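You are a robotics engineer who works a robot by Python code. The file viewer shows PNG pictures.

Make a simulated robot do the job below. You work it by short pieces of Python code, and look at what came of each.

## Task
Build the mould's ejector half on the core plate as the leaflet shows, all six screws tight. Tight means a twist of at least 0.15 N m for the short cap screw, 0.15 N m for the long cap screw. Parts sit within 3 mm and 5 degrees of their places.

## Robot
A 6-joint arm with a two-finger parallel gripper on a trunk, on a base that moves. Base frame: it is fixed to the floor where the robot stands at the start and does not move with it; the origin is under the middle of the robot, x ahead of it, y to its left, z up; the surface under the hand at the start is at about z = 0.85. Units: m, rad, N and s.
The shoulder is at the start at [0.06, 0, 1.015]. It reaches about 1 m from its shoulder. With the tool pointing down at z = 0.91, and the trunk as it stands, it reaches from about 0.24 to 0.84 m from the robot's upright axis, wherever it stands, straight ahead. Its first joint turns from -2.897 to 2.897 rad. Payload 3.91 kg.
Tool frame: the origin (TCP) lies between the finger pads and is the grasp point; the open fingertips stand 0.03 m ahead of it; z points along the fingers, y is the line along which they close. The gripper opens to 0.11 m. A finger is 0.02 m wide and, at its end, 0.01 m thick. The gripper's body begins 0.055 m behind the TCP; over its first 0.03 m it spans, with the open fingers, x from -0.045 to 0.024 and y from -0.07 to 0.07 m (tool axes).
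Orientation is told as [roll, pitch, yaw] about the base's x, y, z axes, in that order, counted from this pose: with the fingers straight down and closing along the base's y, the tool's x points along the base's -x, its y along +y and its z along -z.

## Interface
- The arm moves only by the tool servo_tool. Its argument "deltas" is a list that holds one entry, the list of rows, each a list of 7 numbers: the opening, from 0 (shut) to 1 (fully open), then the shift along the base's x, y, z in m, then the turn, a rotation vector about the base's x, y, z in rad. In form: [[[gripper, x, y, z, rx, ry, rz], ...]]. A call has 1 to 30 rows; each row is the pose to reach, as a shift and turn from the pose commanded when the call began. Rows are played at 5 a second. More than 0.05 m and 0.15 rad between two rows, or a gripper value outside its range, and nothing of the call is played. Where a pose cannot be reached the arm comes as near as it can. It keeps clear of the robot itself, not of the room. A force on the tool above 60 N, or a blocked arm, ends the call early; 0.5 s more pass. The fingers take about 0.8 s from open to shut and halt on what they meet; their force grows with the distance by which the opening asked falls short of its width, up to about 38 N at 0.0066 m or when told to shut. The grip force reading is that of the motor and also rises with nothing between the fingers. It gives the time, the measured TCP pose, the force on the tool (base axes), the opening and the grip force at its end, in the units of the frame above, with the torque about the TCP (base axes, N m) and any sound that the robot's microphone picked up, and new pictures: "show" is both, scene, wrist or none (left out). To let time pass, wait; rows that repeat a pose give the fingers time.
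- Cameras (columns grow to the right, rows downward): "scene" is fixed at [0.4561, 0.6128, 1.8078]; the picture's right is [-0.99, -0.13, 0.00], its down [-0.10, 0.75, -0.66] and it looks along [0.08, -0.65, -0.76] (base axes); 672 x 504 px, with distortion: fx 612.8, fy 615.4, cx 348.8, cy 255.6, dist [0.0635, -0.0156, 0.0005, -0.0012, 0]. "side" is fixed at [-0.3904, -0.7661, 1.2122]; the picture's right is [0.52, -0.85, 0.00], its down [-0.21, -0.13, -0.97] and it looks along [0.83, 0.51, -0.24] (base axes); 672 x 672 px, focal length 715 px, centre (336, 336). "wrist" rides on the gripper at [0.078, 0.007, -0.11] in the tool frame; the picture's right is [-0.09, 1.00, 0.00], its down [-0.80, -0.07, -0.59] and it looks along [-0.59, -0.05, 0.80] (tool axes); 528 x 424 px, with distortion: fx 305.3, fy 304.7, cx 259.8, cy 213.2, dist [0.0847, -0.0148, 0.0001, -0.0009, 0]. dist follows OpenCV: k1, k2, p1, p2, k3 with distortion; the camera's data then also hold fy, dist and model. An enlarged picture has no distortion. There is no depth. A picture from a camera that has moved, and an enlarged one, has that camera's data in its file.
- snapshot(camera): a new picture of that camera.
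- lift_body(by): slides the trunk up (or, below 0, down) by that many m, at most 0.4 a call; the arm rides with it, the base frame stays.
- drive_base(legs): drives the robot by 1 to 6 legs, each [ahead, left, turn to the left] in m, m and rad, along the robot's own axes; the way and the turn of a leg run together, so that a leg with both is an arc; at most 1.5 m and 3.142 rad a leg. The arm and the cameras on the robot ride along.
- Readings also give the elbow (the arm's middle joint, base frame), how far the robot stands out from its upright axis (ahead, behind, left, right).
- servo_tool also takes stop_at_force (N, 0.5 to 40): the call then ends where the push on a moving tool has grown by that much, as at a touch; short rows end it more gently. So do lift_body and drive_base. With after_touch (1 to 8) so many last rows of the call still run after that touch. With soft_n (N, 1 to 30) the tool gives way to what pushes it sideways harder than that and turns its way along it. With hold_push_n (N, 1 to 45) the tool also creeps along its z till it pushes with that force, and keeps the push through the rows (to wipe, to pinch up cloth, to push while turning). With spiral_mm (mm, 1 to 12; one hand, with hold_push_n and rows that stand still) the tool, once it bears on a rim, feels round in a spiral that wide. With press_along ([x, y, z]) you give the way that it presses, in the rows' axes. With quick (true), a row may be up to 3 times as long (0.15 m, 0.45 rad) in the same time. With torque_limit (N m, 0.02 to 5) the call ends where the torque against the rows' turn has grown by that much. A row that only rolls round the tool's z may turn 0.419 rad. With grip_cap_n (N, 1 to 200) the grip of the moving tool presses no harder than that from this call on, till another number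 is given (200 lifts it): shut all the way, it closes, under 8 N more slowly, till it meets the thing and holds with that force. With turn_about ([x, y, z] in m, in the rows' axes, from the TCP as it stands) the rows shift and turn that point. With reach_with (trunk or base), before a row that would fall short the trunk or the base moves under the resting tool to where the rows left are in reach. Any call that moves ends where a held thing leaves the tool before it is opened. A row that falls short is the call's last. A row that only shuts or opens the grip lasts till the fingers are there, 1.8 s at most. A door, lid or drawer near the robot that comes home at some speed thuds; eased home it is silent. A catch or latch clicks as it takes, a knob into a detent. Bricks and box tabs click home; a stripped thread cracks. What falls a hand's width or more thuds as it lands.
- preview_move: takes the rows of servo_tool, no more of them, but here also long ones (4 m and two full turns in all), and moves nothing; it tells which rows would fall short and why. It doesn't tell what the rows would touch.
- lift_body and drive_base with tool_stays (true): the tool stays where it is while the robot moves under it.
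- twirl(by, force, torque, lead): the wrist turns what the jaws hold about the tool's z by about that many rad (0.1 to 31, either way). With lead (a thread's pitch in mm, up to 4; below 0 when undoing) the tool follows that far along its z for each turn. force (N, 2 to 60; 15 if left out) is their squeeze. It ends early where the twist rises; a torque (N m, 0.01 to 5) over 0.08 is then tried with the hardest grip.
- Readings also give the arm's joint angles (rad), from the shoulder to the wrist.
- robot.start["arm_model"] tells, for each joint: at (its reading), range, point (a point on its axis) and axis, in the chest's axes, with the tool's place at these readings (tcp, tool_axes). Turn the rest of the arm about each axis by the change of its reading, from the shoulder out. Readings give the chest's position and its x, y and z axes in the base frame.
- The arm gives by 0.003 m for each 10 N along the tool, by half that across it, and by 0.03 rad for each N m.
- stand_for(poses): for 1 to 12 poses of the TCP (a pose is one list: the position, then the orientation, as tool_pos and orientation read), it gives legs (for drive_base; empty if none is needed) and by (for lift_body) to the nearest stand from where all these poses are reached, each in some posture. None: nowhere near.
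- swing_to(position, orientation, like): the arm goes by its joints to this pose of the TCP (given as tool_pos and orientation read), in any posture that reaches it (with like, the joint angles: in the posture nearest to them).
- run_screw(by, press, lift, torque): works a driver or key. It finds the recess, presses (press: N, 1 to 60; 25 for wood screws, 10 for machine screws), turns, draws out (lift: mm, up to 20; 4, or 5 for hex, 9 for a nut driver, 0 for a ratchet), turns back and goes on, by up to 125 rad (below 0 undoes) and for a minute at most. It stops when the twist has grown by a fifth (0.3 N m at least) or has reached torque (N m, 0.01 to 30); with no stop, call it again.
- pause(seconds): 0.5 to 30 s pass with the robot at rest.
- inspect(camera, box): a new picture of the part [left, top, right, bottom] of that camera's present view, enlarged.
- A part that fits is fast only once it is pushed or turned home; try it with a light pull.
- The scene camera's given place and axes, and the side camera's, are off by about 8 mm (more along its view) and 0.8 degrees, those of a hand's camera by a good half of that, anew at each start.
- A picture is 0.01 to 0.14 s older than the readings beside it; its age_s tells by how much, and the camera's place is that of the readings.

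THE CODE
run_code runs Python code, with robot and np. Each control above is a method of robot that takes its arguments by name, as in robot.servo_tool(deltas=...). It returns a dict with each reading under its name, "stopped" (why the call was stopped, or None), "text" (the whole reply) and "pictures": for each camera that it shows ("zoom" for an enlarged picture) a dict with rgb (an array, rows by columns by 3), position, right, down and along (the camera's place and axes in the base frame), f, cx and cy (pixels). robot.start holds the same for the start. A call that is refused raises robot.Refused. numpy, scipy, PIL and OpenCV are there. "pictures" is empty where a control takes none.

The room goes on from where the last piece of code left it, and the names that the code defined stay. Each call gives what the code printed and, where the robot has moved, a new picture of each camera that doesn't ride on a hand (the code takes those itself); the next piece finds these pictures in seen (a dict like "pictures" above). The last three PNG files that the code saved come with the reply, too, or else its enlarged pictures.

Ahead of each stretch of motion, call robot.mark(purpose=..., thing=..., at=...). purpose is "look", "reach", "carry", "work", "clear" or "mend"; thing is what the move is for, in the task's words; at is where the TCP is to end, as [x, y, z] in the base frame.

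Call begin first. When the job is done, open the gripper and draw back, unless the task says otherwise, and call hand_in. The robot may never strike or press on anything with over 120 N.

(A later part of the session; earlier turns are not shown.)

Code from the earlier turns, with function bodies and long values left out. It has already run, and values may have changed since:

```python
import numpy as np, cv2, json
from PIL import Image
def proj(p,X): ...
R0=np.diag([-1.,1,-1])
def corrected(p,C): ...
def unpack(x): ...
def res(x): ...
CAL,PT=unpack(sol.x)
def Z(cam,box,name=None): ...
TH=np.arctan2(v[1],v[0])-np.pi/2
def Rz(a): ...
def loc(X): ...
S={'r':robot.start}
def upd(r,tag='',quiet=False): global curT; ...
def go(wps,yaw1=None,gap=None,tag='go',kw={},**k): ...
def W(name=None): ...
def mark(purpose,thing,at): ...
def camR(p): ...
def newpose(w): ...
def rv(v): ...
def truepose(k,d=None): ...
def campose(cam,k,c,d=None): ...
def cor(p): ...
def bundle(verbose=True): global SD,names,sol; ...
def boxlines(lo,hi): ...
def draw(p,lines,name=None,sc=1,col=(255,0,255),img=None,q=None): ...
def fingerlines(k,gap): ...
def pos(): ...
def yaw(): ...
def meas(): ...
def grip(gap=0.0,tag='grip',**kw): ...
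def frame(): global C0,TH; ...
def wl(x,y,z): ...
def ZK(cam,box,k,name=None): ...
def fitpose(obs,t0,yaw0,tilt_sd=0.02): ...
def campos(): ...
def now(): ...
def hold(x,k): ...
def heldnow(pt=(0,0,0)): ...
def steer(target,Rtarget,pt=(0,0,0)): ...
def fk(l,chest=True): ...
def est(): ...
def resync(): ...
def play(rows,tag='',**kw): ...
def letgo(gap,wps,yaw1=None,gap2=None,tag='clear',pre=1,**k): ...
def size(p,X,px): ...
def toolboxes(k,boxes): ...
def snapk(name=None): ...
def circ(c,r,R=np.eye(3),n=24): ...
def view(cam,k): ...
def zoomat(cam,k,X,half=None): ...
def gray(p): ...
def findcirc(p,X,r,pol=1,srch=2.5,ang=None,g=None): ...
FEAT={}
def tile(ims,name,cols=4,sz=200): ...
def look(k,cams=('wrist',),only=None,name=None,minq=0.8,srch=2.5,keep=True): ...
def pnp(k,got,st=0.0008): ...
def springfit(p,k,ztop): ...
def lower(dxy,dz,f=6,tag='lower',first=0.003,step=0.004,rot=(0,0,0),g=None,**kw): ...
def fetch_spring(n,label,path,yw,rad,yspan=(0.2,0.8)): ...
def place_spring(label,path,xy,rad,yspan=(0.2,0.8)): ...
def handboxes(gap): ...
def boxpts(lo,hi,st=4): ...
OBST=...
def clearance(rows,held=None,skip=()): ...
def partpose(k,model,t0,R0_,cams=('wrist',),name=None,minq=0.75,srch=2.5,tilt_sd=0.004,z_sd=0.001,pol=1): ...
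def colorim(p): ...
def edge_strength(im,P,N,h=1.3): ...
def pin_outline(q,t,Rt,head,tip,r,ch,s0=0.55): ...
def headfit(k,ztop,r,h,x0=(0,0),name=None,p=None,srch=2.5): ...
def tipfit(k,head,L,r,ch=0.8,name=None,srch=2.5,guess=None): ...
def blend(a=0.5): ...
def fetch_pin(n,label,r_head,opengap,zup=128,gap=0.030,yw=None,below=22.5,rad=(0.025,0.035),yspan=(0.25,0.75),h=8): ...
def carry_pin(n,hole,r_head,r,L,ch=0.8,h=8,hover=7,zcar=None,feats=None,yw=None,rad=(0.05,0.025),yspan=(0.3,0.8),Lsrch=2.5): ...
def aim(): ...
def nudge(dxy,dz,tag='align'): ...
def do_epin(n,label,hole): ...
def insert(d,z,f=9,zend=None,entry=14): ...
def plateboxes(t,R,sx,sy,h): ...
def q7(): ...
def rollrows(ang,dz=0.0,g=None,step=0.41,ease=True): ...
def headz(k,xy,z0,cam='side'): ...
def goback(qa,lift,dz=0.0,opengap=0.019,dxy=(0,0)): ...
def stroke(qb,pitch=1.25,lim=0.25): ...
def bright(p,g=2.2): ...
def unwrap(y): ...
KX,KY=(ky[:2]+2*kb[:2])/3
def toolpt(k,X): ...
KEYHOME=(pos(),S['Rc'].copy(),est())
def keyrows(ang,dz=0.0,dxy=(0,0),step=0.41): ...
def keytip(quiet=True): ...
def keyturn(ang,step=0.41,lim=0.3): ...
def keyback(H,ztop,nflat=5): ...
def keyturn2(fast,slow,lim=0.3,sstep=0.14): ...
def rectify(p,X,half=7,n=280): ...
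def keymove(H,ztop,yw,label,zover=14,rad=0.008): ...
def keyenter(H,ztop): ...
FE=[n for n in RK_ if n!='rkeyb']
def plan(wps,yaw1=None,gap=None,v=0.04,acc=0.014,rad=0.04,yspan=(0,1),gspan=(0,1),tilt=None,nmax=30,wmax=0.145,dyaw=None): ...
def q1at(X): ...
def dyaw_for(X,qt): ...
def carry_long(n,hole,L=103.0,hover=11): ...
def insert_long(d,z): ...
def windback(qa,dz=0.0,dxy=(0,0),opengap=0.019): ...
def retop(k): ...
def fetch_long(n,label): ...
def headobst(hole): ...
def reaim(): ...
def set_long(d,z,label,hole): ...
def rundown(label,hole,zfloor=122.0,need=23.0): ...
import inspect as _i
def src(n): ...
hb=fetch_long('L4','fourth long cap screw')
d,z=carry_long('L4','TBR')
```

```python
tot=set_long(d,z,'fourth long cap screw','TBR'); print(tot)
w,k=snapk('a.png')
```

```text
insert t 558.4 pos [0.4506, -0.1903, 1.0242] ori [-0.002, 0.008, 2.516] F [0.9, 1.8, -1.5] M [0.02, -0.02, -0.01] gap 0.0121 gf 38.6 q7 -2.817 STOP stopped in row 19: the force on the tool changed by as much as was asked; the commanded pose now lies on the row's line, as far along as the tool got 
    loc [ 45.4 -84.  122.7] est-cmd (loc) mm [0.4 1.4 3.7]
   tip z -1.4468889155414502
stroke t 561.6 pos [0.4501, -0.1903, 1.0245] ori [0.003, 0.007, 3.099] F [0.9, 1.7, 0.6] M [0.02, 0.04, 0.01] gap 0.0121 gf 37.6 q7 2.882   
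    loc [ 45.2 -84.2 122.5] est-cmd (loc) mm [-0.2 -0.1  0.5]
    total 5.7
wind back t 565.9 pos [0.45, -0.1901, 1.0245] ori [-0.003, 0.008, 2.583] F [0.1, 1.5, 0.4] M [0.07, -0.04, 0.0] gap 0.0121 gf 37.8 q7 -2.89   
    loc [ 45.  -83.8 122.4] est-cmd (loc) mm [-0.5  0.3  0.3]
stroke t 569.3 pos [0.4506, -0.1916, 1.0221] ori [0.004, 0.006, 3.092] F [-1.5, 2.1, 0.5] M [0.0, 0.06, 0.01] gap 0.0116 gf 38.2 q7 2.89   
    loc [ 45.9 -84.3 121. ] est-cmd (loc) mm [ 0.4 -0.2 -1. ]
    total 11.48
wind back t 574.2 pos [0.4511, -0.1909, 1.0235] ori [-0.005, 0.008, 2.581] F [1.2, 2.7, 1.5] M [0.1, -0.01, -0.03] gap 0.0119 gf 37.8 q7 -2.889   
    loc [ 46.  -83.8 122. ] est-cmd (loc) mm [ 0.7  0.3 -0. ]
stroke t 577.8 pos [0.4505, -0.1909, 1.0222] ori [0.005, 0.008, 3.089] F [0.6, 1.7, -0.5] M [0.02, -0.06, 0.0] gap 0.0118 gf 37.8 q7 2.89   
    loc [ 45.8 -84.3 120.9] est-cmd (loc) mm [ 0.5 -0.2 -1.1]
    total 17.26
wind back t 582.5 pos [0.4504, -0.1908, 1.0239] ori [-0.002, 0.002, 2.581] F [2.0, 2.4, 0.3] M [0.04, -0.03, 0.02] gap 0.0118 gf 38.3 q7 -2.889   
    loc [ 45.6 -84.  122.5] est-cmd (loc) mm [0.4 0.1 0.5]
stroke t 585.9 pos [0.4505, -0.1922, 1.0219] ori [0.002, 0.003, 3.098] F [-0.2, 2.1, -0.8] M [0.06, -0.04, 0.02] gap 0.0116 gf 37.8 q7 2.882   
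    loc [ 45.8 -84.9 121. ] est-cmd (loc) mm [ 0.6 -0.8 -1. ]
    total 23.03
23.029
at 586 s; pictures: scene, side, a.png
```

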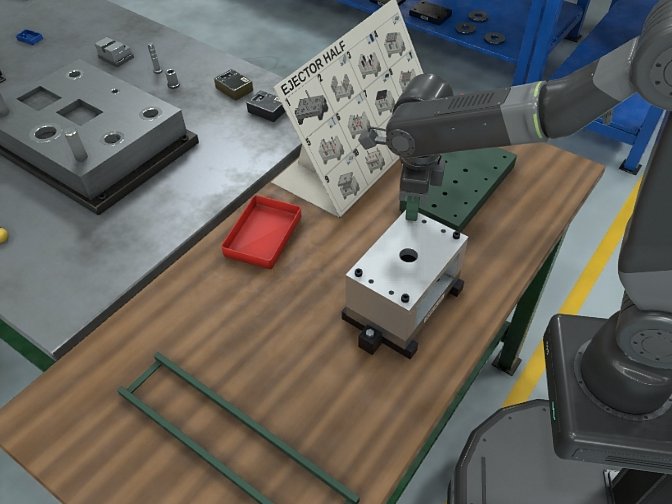

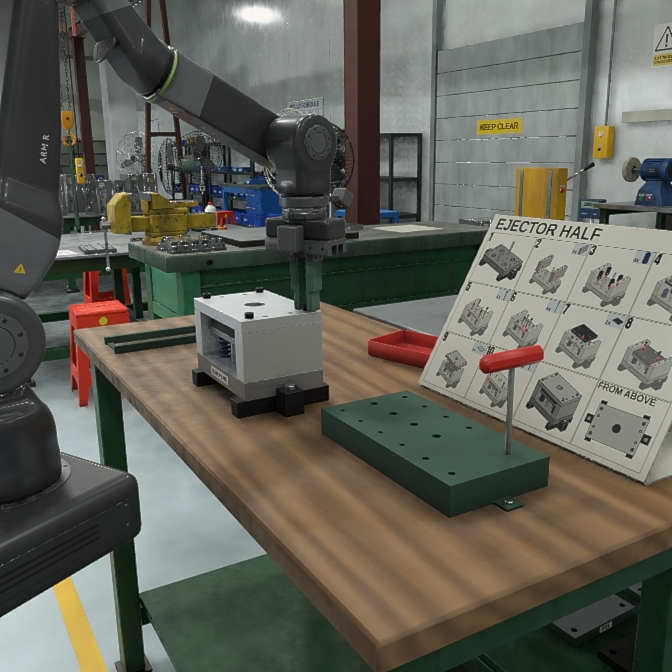

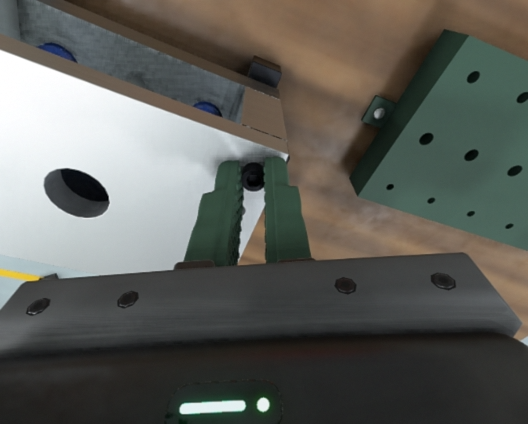

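```python
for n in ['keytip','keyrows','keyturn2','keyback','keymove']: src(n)
w,k=snapk()
ims=[]
Kb=PT['rkeyb']
for cam in('scene','side'):
    p=zoomat(cam,k,wl(KX,KY,45),70)
    ims.append(draw(p,[(wl(KX,KY,-16),wl(KX,KY,110)),(wl(KX-45,KY,100),wl(KX+45,KY,100))]))
h=max(i.shape[0] for i in ims); Image.fromarray(np.hstack([np.pad(i,((0,h-i.shape[0]),(0,0),(0,0))) for i in ims])).save('a.png')
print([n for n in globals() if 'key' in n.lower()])
```

```text
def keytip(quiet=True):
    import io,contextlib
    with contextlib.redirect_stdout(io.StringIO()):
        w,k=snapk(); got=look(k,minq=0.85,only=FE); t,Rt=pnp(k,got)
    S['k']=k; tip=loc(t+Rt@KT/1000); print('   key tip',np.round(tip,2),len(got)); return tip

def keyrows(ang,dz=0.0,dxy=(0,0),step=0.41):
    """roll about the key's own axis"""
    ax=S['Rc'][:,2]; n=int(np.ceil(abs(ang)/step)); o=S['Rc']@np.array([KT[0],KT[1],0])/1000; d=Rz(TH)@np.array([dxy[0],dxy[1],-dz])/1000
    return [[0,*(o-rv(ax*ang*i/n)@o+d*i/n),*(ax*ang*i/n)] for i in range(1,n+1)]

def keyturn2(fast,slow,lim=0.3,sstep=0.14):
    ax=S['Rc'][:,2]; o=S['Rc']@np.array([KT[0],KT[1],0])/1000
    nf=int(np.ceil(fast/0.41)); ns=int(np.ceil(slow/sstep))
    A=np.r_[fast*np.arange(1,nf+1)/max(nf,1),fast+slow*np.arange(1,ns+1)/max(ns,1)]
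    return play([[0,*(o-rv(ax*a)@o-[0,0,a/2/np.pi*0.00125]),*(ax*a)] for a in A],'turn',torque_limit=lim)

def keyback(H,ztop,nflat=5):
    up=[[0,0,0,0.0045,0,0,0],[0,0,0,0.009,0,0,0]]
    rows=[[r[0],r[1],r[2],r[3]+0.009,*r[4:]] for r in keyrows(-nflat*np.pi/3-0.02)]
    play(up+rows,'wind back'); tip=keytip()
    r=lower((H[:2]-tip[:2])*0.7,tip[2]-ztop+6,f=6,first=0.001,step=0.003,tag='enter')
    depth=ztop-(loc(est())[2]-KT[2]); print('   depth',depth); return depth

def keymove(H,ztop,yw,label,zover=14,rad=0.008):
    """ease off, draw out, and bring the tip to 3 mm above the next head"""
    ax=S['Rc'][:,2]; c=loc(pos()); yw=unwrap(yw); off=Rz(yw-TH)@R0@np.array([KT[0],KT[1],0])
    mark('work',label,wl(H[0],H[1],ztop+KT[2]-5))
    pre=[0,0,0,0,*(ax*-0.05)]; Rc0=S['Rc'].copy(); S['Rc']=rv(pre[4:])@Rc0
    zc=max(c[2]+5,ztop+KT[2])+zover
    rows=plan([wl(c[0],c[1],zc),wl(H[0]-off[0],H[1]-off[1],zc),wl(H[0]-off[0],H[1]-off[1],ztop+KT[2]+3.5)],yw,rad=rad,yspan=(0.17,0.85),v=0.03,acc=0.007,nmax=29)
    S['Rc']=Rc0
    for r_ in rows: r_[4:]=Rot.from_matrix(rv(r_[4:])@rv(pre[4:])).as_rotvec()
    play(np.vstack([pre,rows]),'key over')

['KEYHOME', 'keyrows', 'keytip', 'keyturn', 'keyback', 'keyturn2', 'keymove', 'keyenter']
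at 586 s; pictures: a.png
```

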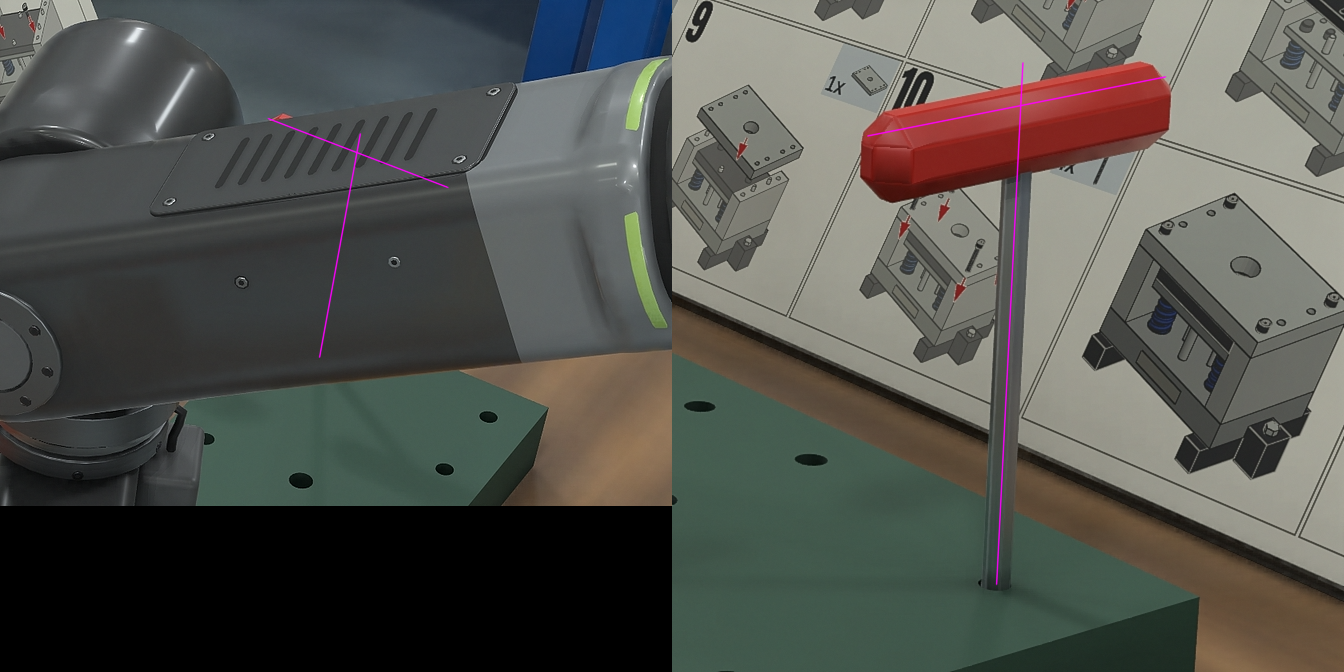

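```python
w,k=snapk(); ims=[]
def headtop(h): 
    c=loc(PT[h]); return wl(c[0],c[1],97.0)
for h in ['TFL','TBL','TFR']:
    X=headtop(h); p=zoomat('scene',k,X,56); ims.append(rectify(p,X,9,360))
X=headtop('TBR'); p=zoomat('wrist',k,X,44); ims.append(rectify(p,X,9,360))
Image.fromarray(np.vstack([np.hstack(ims[:2]),np.hstack(ims[2:])])).save('a.png')
print(KEYHOME,q7(),yaw())
```

```text
(array([ 0.3339, -0.5373,  0.9898]), array([[-0.8836,  0.4683,  0.    ],
       [ 0.4683,  0.8836,  0.    ],
       [-0.    , -0.    , -1.    ]]), array([ 0.3319, -0.5364,  0.989 ])) 2.882 3.09620386987791
at 586 s; pictures: a.png
```

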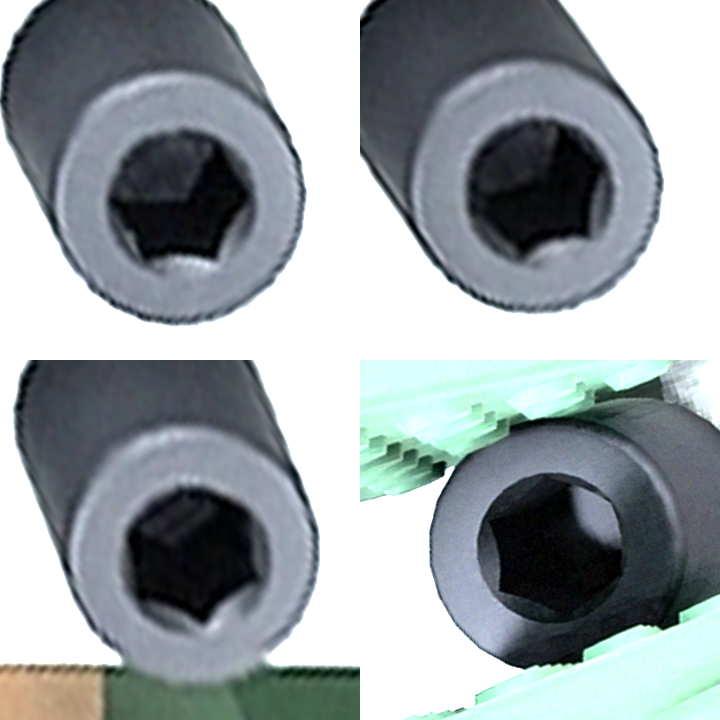

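```python
CA={'TFL':-2,'TBL':16,'TFR':34,'TBR':32}
headobst('TBR')
c=loc(pos()); mark('clear',S['last'],wl(c[0],c[1],160)); grip(0.022,'open')
mark('reach','hex key',wl(KX,KY,88)); S['last']='hex key'
dy=(TH-yaw())%(2*np.pi)
rows=plan([wl(c[0],c[1],170),wl(KX,KY,175),wl(KX,KY,88)],None,0.044,dyaw=dy,rad=[0.018,0.03],gspan=(0.2,0.6),yspan=(0.07,0.74),acc=0.012,wmax=0.3)
cl=clearance(rows,skip=('top','TBR')); print(len(rows),dy,{k_:v[0].item() for k_,v in cl.items()})
print(np.round(rows[:,[0,6]],2).T); print(np.round([loc(pos()+r[1:4]) for r in rows],0).T)
```

```text
open t 586.8 pos [0.4503, -0.1921, 1.0234] ori [0.002, 0.001, 3.098] F [0.6, 0.2, 0.1] M [-0.02, -0.02, -0.04] gap 0.0217 gf 0.0 q7 2.882   
    loc [ 46.1 -85.  122.4] est-cmd (loc) mm [ 0.9 -0.9  0.4]
    ['mean force: [0.48, 0.83, -0.81]']
18 2.6967813672828154 {'handle': 12.7, 'shaft': 17.7}
[[0.2  0.2  0.2  0.2  0.22 0.25 0.28 0.32 0.36 0.39 0.4  0.4  0.4  0.4  0.4  0.4  0.4  0.4 ]
 [0.   0.   0.14 0.37 0.62 0.9  1.19 1.49 1.78 2.06 2.32 2.55 2.7  2.7  2.7  2.7  2.7  2.7 ]]
[[  45.   45.   48.   53.   58.   63.   68.   73.   78.   83.   88.   93.   98.  103.  105.  105.  105.  105.]
 [ -84.  -84.  -98. -129. -160. -190. -221. -251. -282. -312. -343. -373. -404. -434. -446. -446. -446. -446.]
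 [ 131.  150.  170.  171.  171.  171.  172.  172.  173.  173.  174.  174.  174.  171.  144.  116.   97.   88.]]
at 587 s; pictures: scene, side
```

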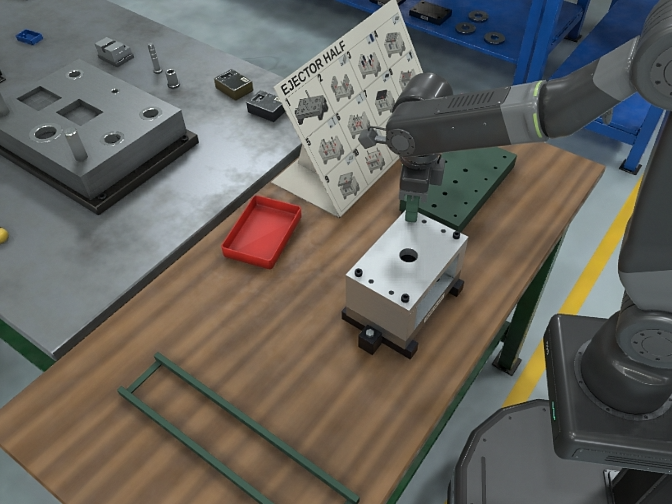

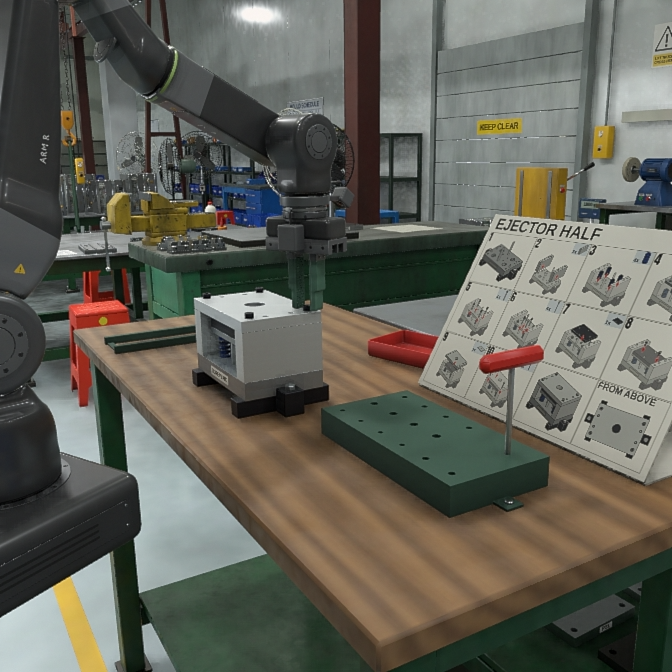

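```python
rows=plan([wl(c[0],c[1],172),wl(KX,KY,182),wl(KX,KY,88)],None,0.044,dyaw=dy,rad=[0.018,0.03],gspan=(0.2,0.6),yspan=(0.07,0.74),acc=0.009,wmax=0.3)
cl=clearance(rows,skip=('top','TBR')); print(len(rows),{k_:v[0].item() for k_,v in cl.items()})
play(rows,'to key',quick=True)
w,k=snapk('a.png'); got=look(k,minq=0.85,only=FE); t,Rt=pnp(k,got)
ims=[]
for cam in('scene','side'):
    p=zoomat(cam,k,wl(KX,KY,50),70)
    ims.append(draw(p,[(wl(KX,KY,-16),wl(KX,KY,110))]+fingerlines(k,0.044)))
h=max(i.shape[0] for i in ims); Image.fromarray(np.hstack([np.pad(i,((0,h-i.shape[0]),(0,0),(0,0))) for i in ims])).save('b.png')
```

```text
19 {'handle': 12.7, 'shaft': 17.7}
to key t 591.1 pos [0.3325, -0.5389, 0.9899] ori [0.004, 0.001, -0.489] F [-0.3, -0.6, -0.5] M [-0.05, 0.0, 0.01] gap 0.0438 gf 0.1 q7 -0.508   
    loc [ 105.1 -446.9   88. ] est-cmd (loc) mm [ 0.2 -1.2  0. ]
   wrist rP3 [ 0.39 -0.39] s 6.9 r 5.45 fr 1.00
   wrist rP4 [ 0.36 -0.38] s 7.2 r 5.45 fr 1.00
  tcp by sight [ 105.39 -446.98   88.23] by readings [ 105.07 -446.91   88.03] res [ 0.1  0.  -0.1  0. ]
at 591 s; pictures: scene, side, a.png, b.png
```

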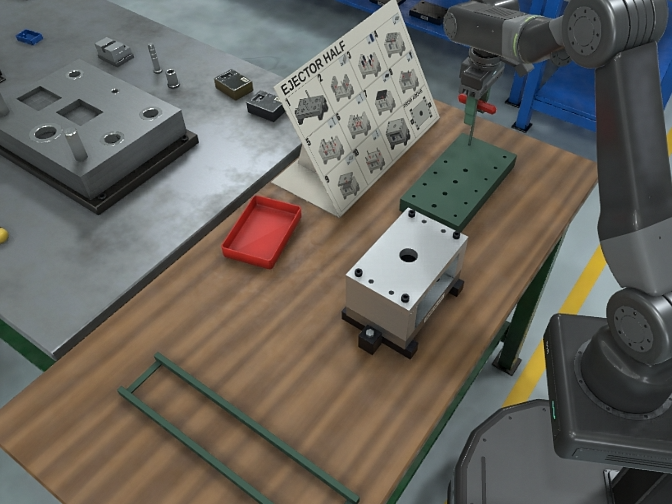

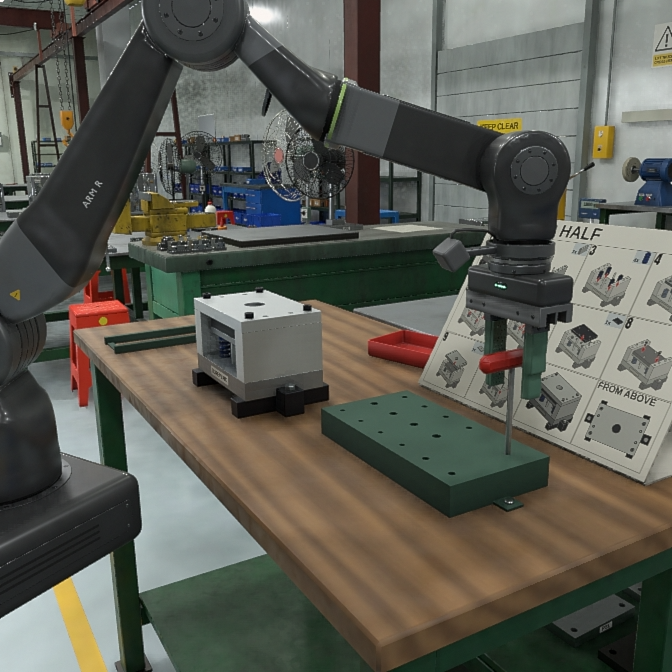

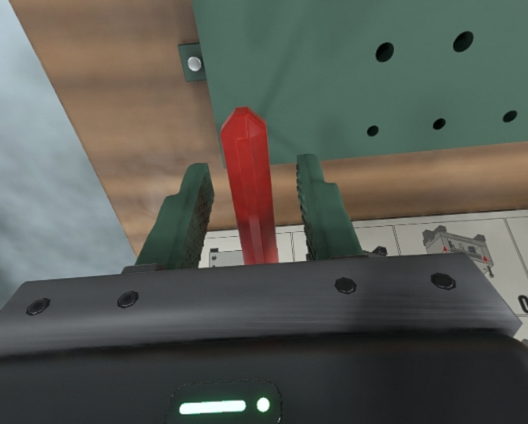

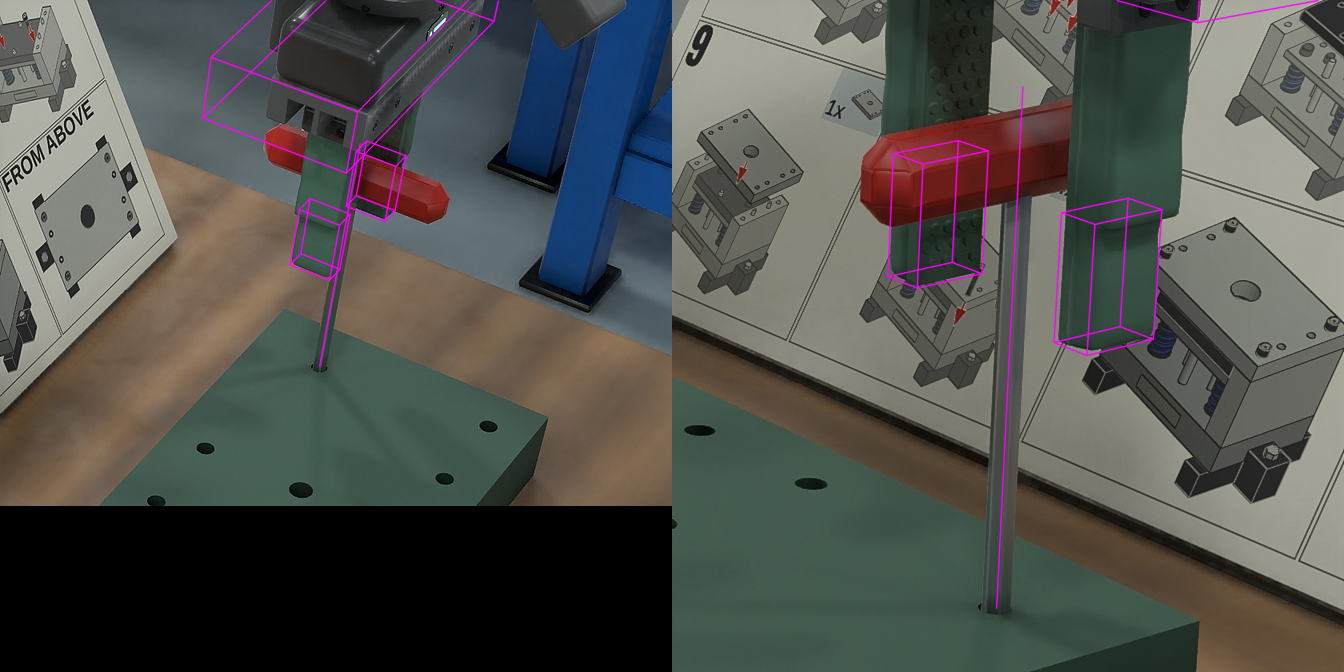

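```python
def strip(cam,k,A,B,half=8,ppm=12,hw=56,vs=5):
    """picture of the plane through the line A-B that faces the camera; columns = across, rows = along"""
    p=zoomat(cam,k,(A+B)/2,hw); q=cor(p); ax=(B-A)/np.linalg.norm(B-A); v=(A+B)/2-q['position']; u=np.cross(v,[0,0,1.]); u/=np.linalg.norm(u)
    L=np.linalg.norm(B-A)*1000; s=np.linspace(0,L,int(L*vs)); g=np.arange(-half*ppm,half*ppm+1)/ppm
    P=A+s[:,None,None]*ax/1000+g[None,:,None]*u/1000
    uv=proj(q,P.reshape(-1,3)).reshape(len(s),len(g),2).astype(np.float32)
    im=cv2.remap(np.asarray(p['rgb']).astype(np.uint8),uv[...,0],uv[...,1],cv2.INTER_CUBIC)
    return im,s,g,Rz(TH).T@u
def edges(im,s,g,ranges):
    out=[]
    for a,b in ranges:
        m=(s>=a)&(s<=b); pr=cv2.GaussianBlur(im[m].astype(float).mean(0)[None],(0,0),1.5)[0]; d=np.linalg.norm(np.gradient(pr,axis=0),axis=1)
        l=(g>-5.5)&(g<-1.7); r=(g>1.7)&(g<5.5); gl=g[l][d[l].argmax()]; gr=g[r][d[r].argmax()]; out.append(((a+b)/2,round(gl,2),round(gr,2),round((gl+gr)/2,2)))
    return out
ims=[]
for cam in('scene','side'):
    im,s,g,u=strip(cam,k,wl(KX,KY,90),wl(KX,KY,-22)); print(cam,np.round(u,2),np.array(edges(im,s,g,[(10,25),(30,45),(50,62),(65,80),(85,100)])))
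    im=np.clip(im*1.6,0,255).astype(np.uint8); im[::4,len(g)//2]=(255,0,255); ims.append(im)
Image.fromarray(np.hstack(ims)).save('a.png')
```

```text
scene [-0.93 -0.37  0.  ] [[17.5  -3.5   3.33 -0.08]
 [37.5  -3.83  3.25 -0.29]
 [56.   -2.58  3.25  0.33]
 [72.5  -2.92  3.25  0.17]
 [92.5  -2.83  3.17  0.17]]
side [ 0.71 -0.7   0.  ] [[17.5  -3.33  3.17 -0.08]
 [37.5  -3.33  3.17 -0.08]
 [56.   -3.33  3.17 -0.08]
 [72.5  -2.67  2.92  0.12]
 [92.5  -2.67  2.92  0.12]]
at 591 s; pictures: a.png
```

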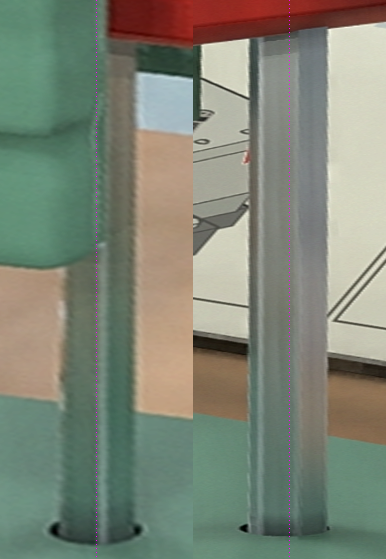

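```python
d=Rz(TH)@np.array([-0.4,1.2,0])/1000
play([[0.3,*d,0,0,0],[0,*d,0,0,0]],'grip key')
w,k=snapk('a.png'); got=look(k,minq=0.85,only=FE); t,Rt=pnp(k,got)
ims=[]
for cam in('scene','side'):
    im,s,g,u=strip(cam,k,wl(KX,KY,90),wl(KX,KY,-22)); print(cam,np.round(u,2),np.array(edges(im,s,g,[(10,25),(30,45),(50,62),(65,80),(85,100)])))
    im=np.clip(im*1.6,0,255).astype(np.uint8); im[::4,len(g)//2]=(255,0,255); ims.append(im)
Image.fromarray(np.hstack(ims)).save('b.png')
print(Rt.T@(wl(KX,KY,88-133.2)-t)*1000)
```

```text
grip key t 592.0 pos [0.3317, -0.537, 0.9898] ori [0.0, -0.002, -0.487] F [-0.1, 0.9, -0.1] M [0.0, -0.01, -0.02] gap 0.015 gf 37.7 q7 -0.504   
    loc [ 104.4 -445.6   87.8] est-cmd (loc) mm [-0.1 -1.  -0.2]
   wrist rP3 [ 0.38 -0.79] s 6.9 r 5.45 fr 1.00
   wrist rP4 [ 0.3  -0.82] s 6.9 r 5.45 fr 1.00
  tcp by sight [ 105.01 -446.04   87.93] by readings [ 104.39 -445.55   87.83] res [-0.   0.1  0.   0.1]
scene [-0.93 -0.37  0.  ] [[17.5  -2.5   1.75 -0.38]
 [37.5  -2.67  5.    1.17]
 [56.   -2.75  3.08  0.17]
 [72.5  -2.92  3.    0.04]
 [92.5  -3.25  2.92 -0.17]]
side [ 0.71 -0.7   0.  ] [[17.5  -2.25  1.75 -0.25]
 [37.5  -3.    3.5   0.25]
 [56.   -3.    3.5   0.25]
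 [72.5  -2.33  3.25  0.46]
 [92.5  -2.42  3.25  0.42]]
[  0.531    0.4293 133.1266]
at 592 s; pictures: scene, side, a.png, b.png
```

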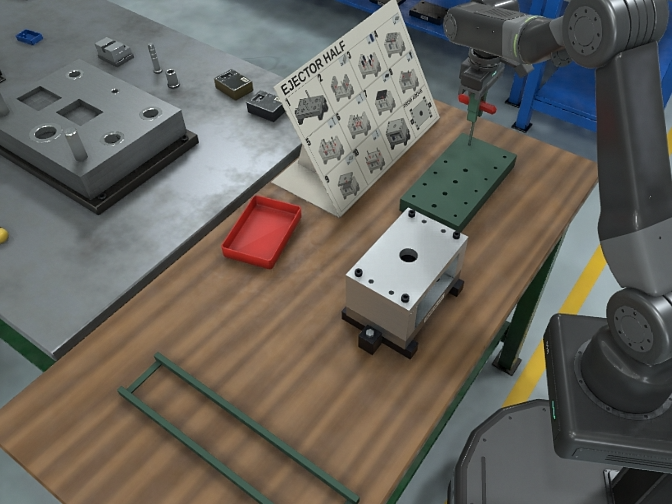

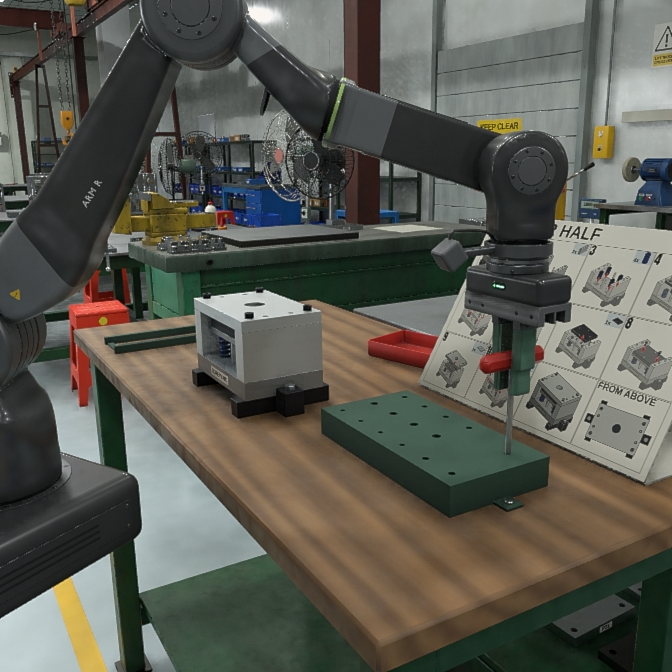

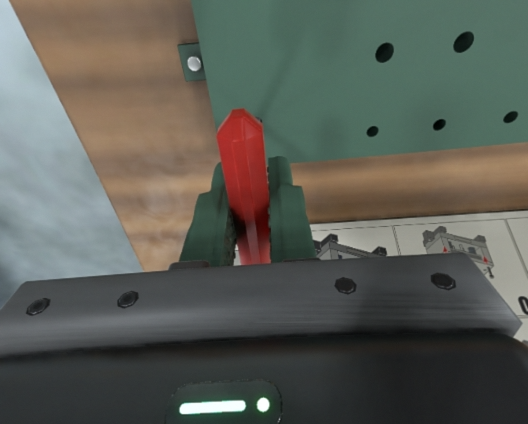

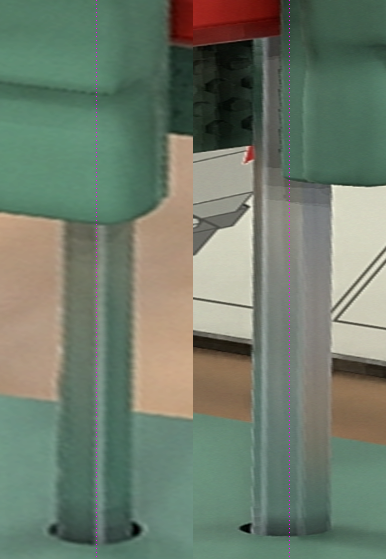

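```python
blend(0.5)
KT=np.array([0.3,0.0,133.2]); OBST.pop('handle'); OBST.pop('shaft')
FE=['TfR','TbR','TfL','TbL']
HX={h:loc(PT[h]) for h in CA}; print(HX)
H=HX['TBR']; yw=unwrap(TH+np.radians(CA['TBR']+60)); off=Rz(yw-TH)@R0@np.array([KT[0],KT[1],0]); c=loc(pos())
mark('carry','hex key',wl(H[0],H[1],237))
rows=plan([wl(c[0],c[1],175),wl(H[0]-off[0],H[1]-off[1],275),wl(H[0]-off[0],H[1]-off[1],97.5+5.5+KT[2])],yw,rad=[0.045,0.03],yspan=(0.14,0.88),acc=0.009)
print(len(rows),{k_:v[0].item() for k_,v in clearance(rows,([-4,-4,30],[4,4,133.2])).items()})
print(np.round([loc(pos()+r[1:4]) for r in rows],0).T)
play(rows,'key to TBR')
def tipview(h,ztop=97.0,name='a.png'):
    tip=keytip(); k=S['k']; H=HX[h]; ims=[]
    for cam in('scene','side'):
        im,s,g,u=strip(cam,k,wl(H[0],H[1],ztop+40),wl(H[0],H[1],ztop-12),half=11,ppm=12,vs=12)
        print(cam,np.round(u,2),'expected',round(float(u[:2]@(tip[:2]-H[:2])),2),np.array(edges(im,s,g,[(2,12),(14,24),(25,31)]))[:,1:].tolist())
        im=np.clip(im*1.3,0,255).astype(np.uint8); im[::4,len(g)//2]=(255,0,255); im[40*12,::4]=(255,0,255); im[int((ztop+40-tip[2])*12),::4]=(0,255,0); ims.append(im)
    X=wl(H[0],H[1],ztop); p=zoomat('wrist',k,X,30); t,Rt=truepose(k); T=t+Rt@KT/1000
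    im=draw(p,circ(T,3.2)+circ(X,6.5)); r_=rectify(p,X,9,ims[0].shape[0]-im.shape[0]); ims.append(np.vstack([im,np.pad(r_,((0,0),(0,im.shape[1]-r_.shape[1]),(0,0)))]))
    Image.fromarray(np.hstack(ims)).save(name); return tip
tip=tipview('TBR')
```

```text
{'TFL': array([-46.0416,  85.3555,  89.0193]), 'TBL': array([45.9572, 84.8817, 89.0181]), 'TFR': array([-46.9129, -83.8423,  89.0027]), 'TBR': array([ 45.0859, -84.3161,  89.0015])}
21 {'top': 14.0, 'TBR': 6.0}
[[ 104.  104.  104.  104.  102.   98.   94.   89.   85.   81.   77.   72.   68.   64.   60.   55.   51.   47.   45.   45.   45.]
 [-445. -445. -445. -443. -429. -406. -380. -354. -328. -302. -276. -250. -224. -198. -172. -146. -120.  -96.  -85.  -84.  -84.]
 [  94.  106.  125.  149.  172.  186.  193.  200.  207.  215.  222.  229.  236.  243.  251.  258.  265.  268.  255.  242.  236.]]
key to TBR t 596.5 pos [0.4502, -0.1925, 1.1378] ori [-0.002, 0.0, 1.115] F [-0.7, 0.8, -0.5] M [-0.03, 0.02, 0.0] gap 0.015 gf 38.0 q7 -1.421   
    loc [ 46.1 -86.1 235.5] est-cmd (loc) mm [ 1.  -2.1 -0.7]
   key tip [ 45.62 -85.31 102.86] 3
scene [-0.89 -0.46  0.  ] expected -0.01 [[-3.0, 2.5, -0.25], [-3.0, 2.42, -0.29], [-2.92, 2.42, -0.25]]
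side [ 0.89 -0.46  0.  ] expected 0.94 [[-2.5, 4.42, 0.96], [-2.58, 4.42, 0.92], [-2.58, 4.33, 0.87]]
at 597 s; pictures: scene, side, a.png
```

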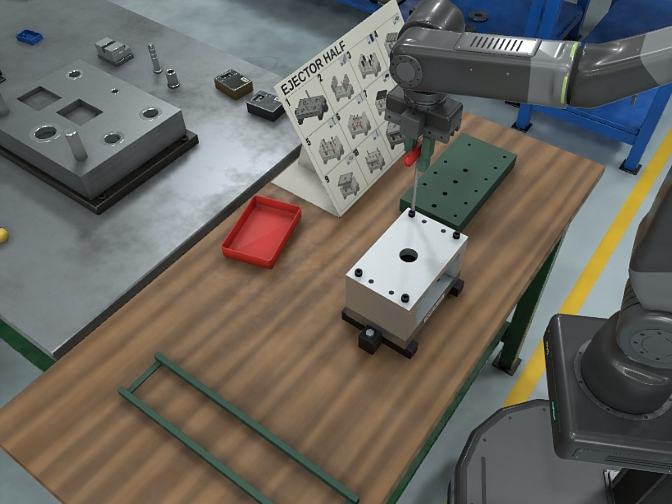

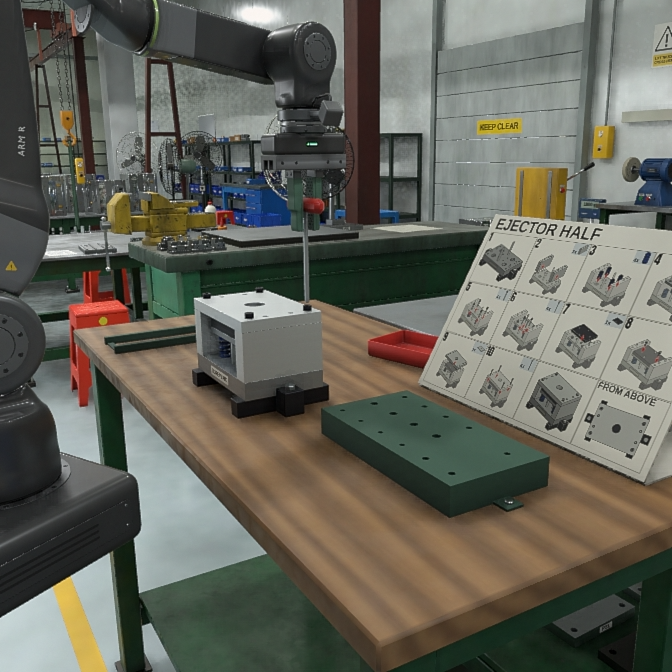

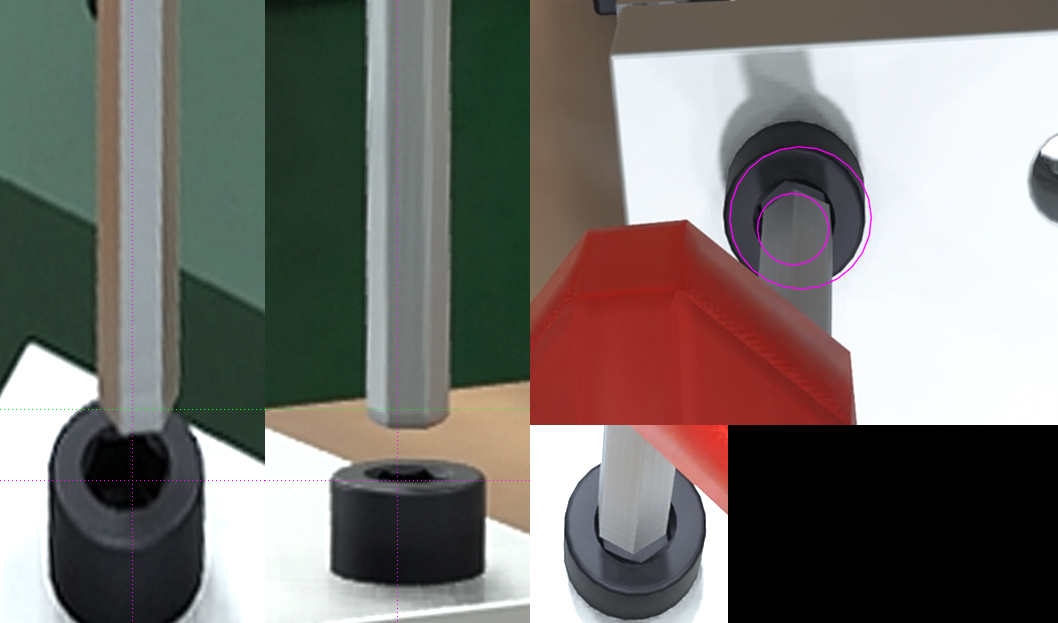

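```python
KT=np.array([0.85,0.25,133.9]); HX['TBR']=np.array([45.85,-84.8,89]); ZT={'TBR':97.5}
H=HX['TBR']; mark('work','fourth long cap screw',wl(H[0],H[1],226))
dep=keyenter(H,ZT['TBR']); tip=tipview('TBR')
```

```text
key tip [ 45.39 -85.87 102.16] 3
enter t 597.9 pos [0.4507, -0.1914, 1.1286] ori [-0.006, 0.001, 1.117] F [-0.5, -0.6, 2.1] M [-0.1, -0.01, 0.0] gap 0.015 gf 38.4 q7 -1.417   
    loc [ 46.  -85.1 226.1] est-cmd (loc) mm [ 0.6 -1.9  0.5]
   depth 5.340200092387107
   key tip [ 45.82 -84.83  92.78] 3
scene [-0.89 -0.46  0.  ] expected 0.04 [[-1.75, 2.0, 0.12], [-3.42, 2.0, -0.71], [-3.42, 3.42, 0.0]]
side [ 0.89 -0.47  0.  ] expected -0.01 [[-3.58, 3.33, -0.12], [-3.58, 3.42, -0.08], [-3.5, 3.42, -0.04]]
at 598 s; pictures: scene, side, a.png
```

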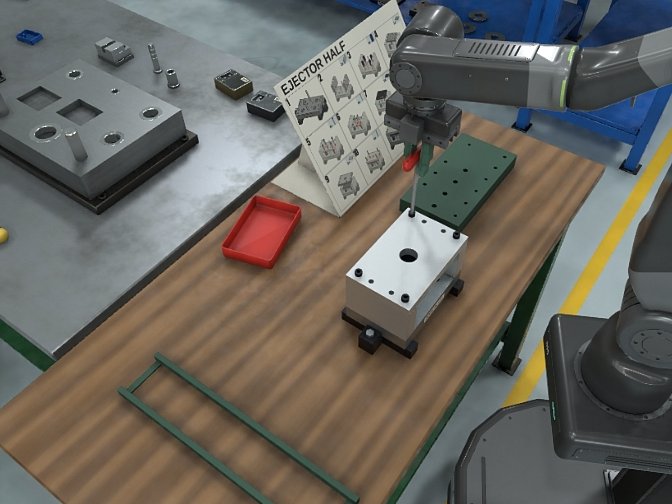

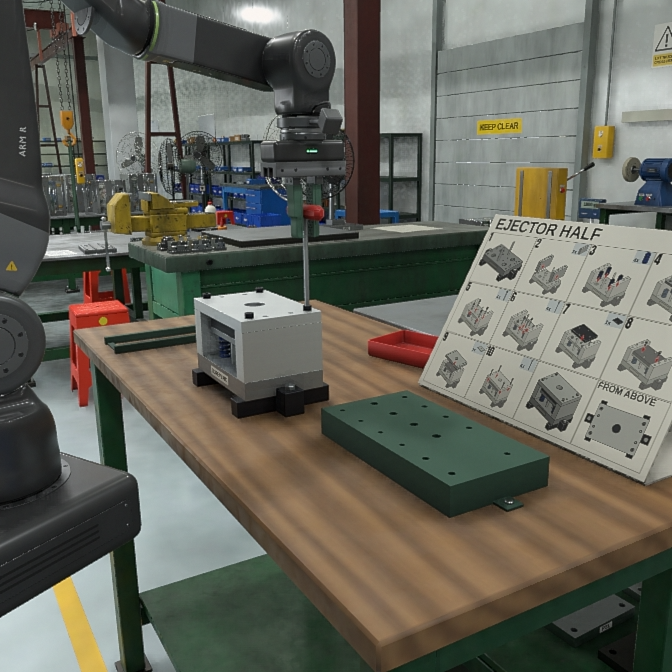

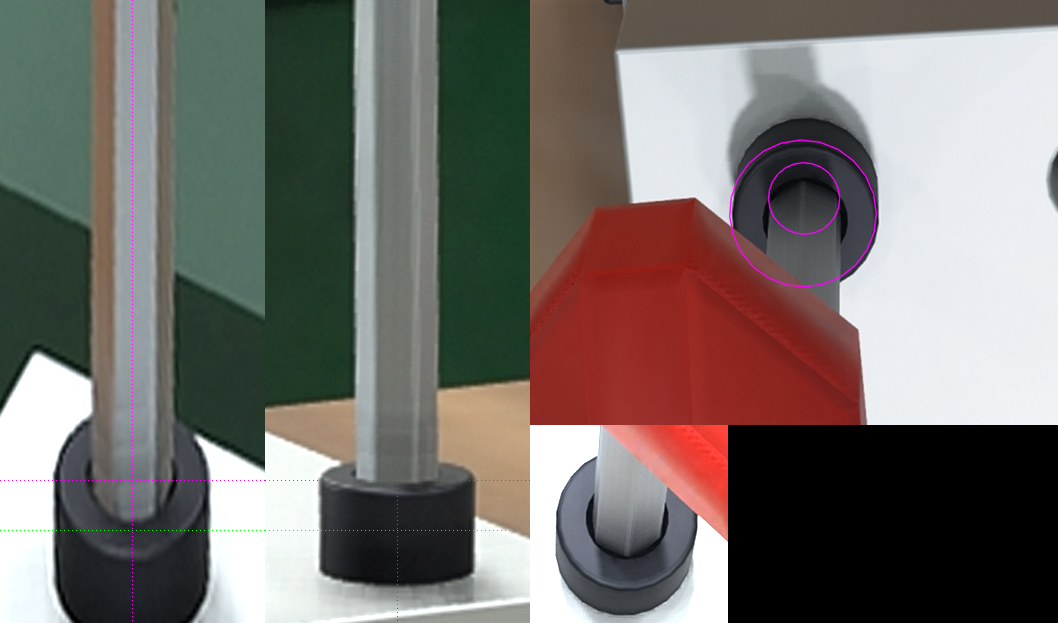

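```python
qa=q7(); r=keyturn2(0,3.0,lim=0.35,sstep=0.1); print(q7()-qa, r['stopped']); print(r['text'])
```

```text
turn t 606.7 pos [0.4512, -0.1912, 1.127] ori [-0.001, -0.003, -1.825] F [-0.1, -1.0, -0.5] M [-0.12, 0.03, 0.0] gap 0.015 gf 38.3 q7 1.522 STOP stopped in row 30: the torque grew by the amount asked; the commanded pose is now the measured one 
    loc [ 46.4 -85.  225.5] est-cmd (loc) mm [ 1.3 -0.1  0.6]
2.939 stopped in row 30: the torque grew by the amount asked; the commanded pose is now the measured one
clock: 606.7
tool_pos: [0.4512, -0.1912, 1.127]
orientation: [-0.001, -0.003, -1.825]
contact_force: [-0.1, -1.0, -0.5]
moment: [-0.12, 0.03, 0.0]
finger_gap: 0.015
finger_force: 38.3
joint angles: [0.302, 0.305, 0.0, 1.426, -0.003, 1.408, 1.522]
elbow: [0.1385, -0.022, 1.4405]
joints allow a turn about the tool's z of: [1.396, -4.538]
trunk travel left (down, up): [-0.43, 0.11]
robot x, y, heading: [-0.0006, -0.0002, -0.002]
stands out: [0.514, 0.28, 0.28, 0.28]
chest position: [0.0007, -0.0016, 1.0146]
chest axes: [[1.0, -0.0001, -0.0006], [0.0001, 1.0, 0.0005], [0.0006, -0.0005, 1.0]]
stopped in row 30: the torque grew by the amount asked; the commanded pose is now the measured one
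at 607 s; pictures: scene, side
```

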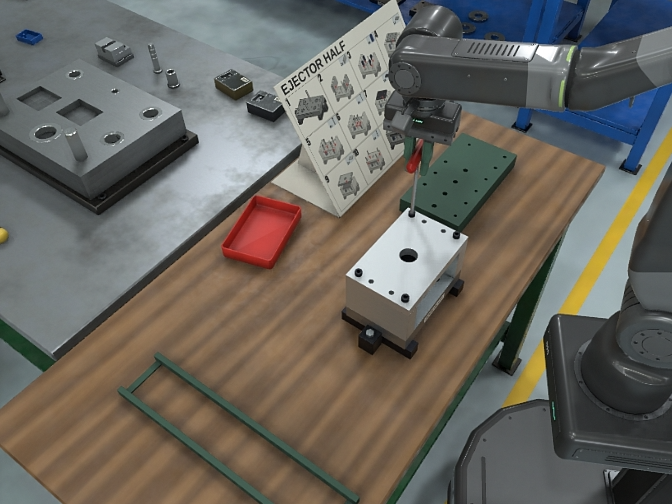

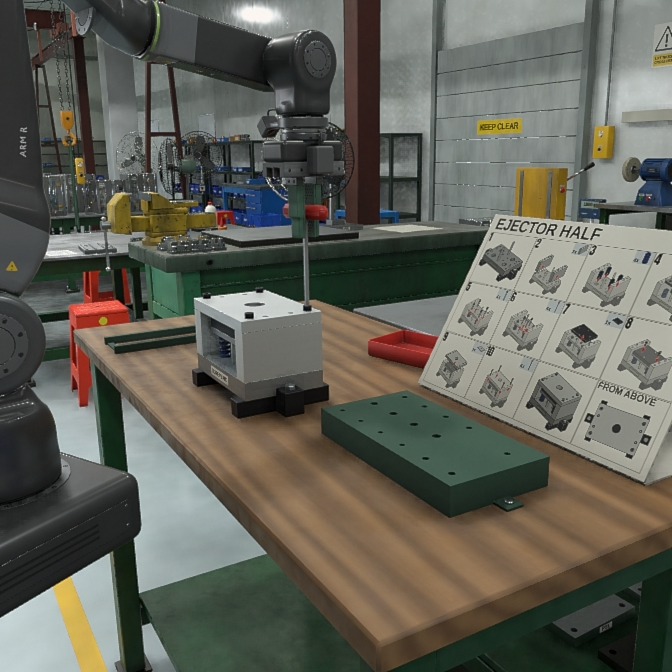

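```python
qa=q7(); r=keyturn2(0,0.16,lim=0.35,sstep=0.02); print(q7()-qa, r['stopped'], r['moment'])
```

```text
turn t 608.1 pos [0.4511, -0.1911, 1.1271] ori [0.0, -0.004, -1.873] F [0.6, -0.9, -1.1] M [-0.05, -0.09, 0.04] gap 0.015 gf 38.5 q7 1.571 STOP stopped in row 5: the torque grew by the amount asked; the commanded pose is now the measured one 
    loc [ 46.1 -85.  225.4] est-cmd (loc) mm [-0.2  0.  -0. ]
0.04899999999999993 stopped in row 5: the torque grew by the amount asked; the commanded pose is now the measured one [-0.05, -0.09, 0.04]
at 608 s; pictures: scene, side
```

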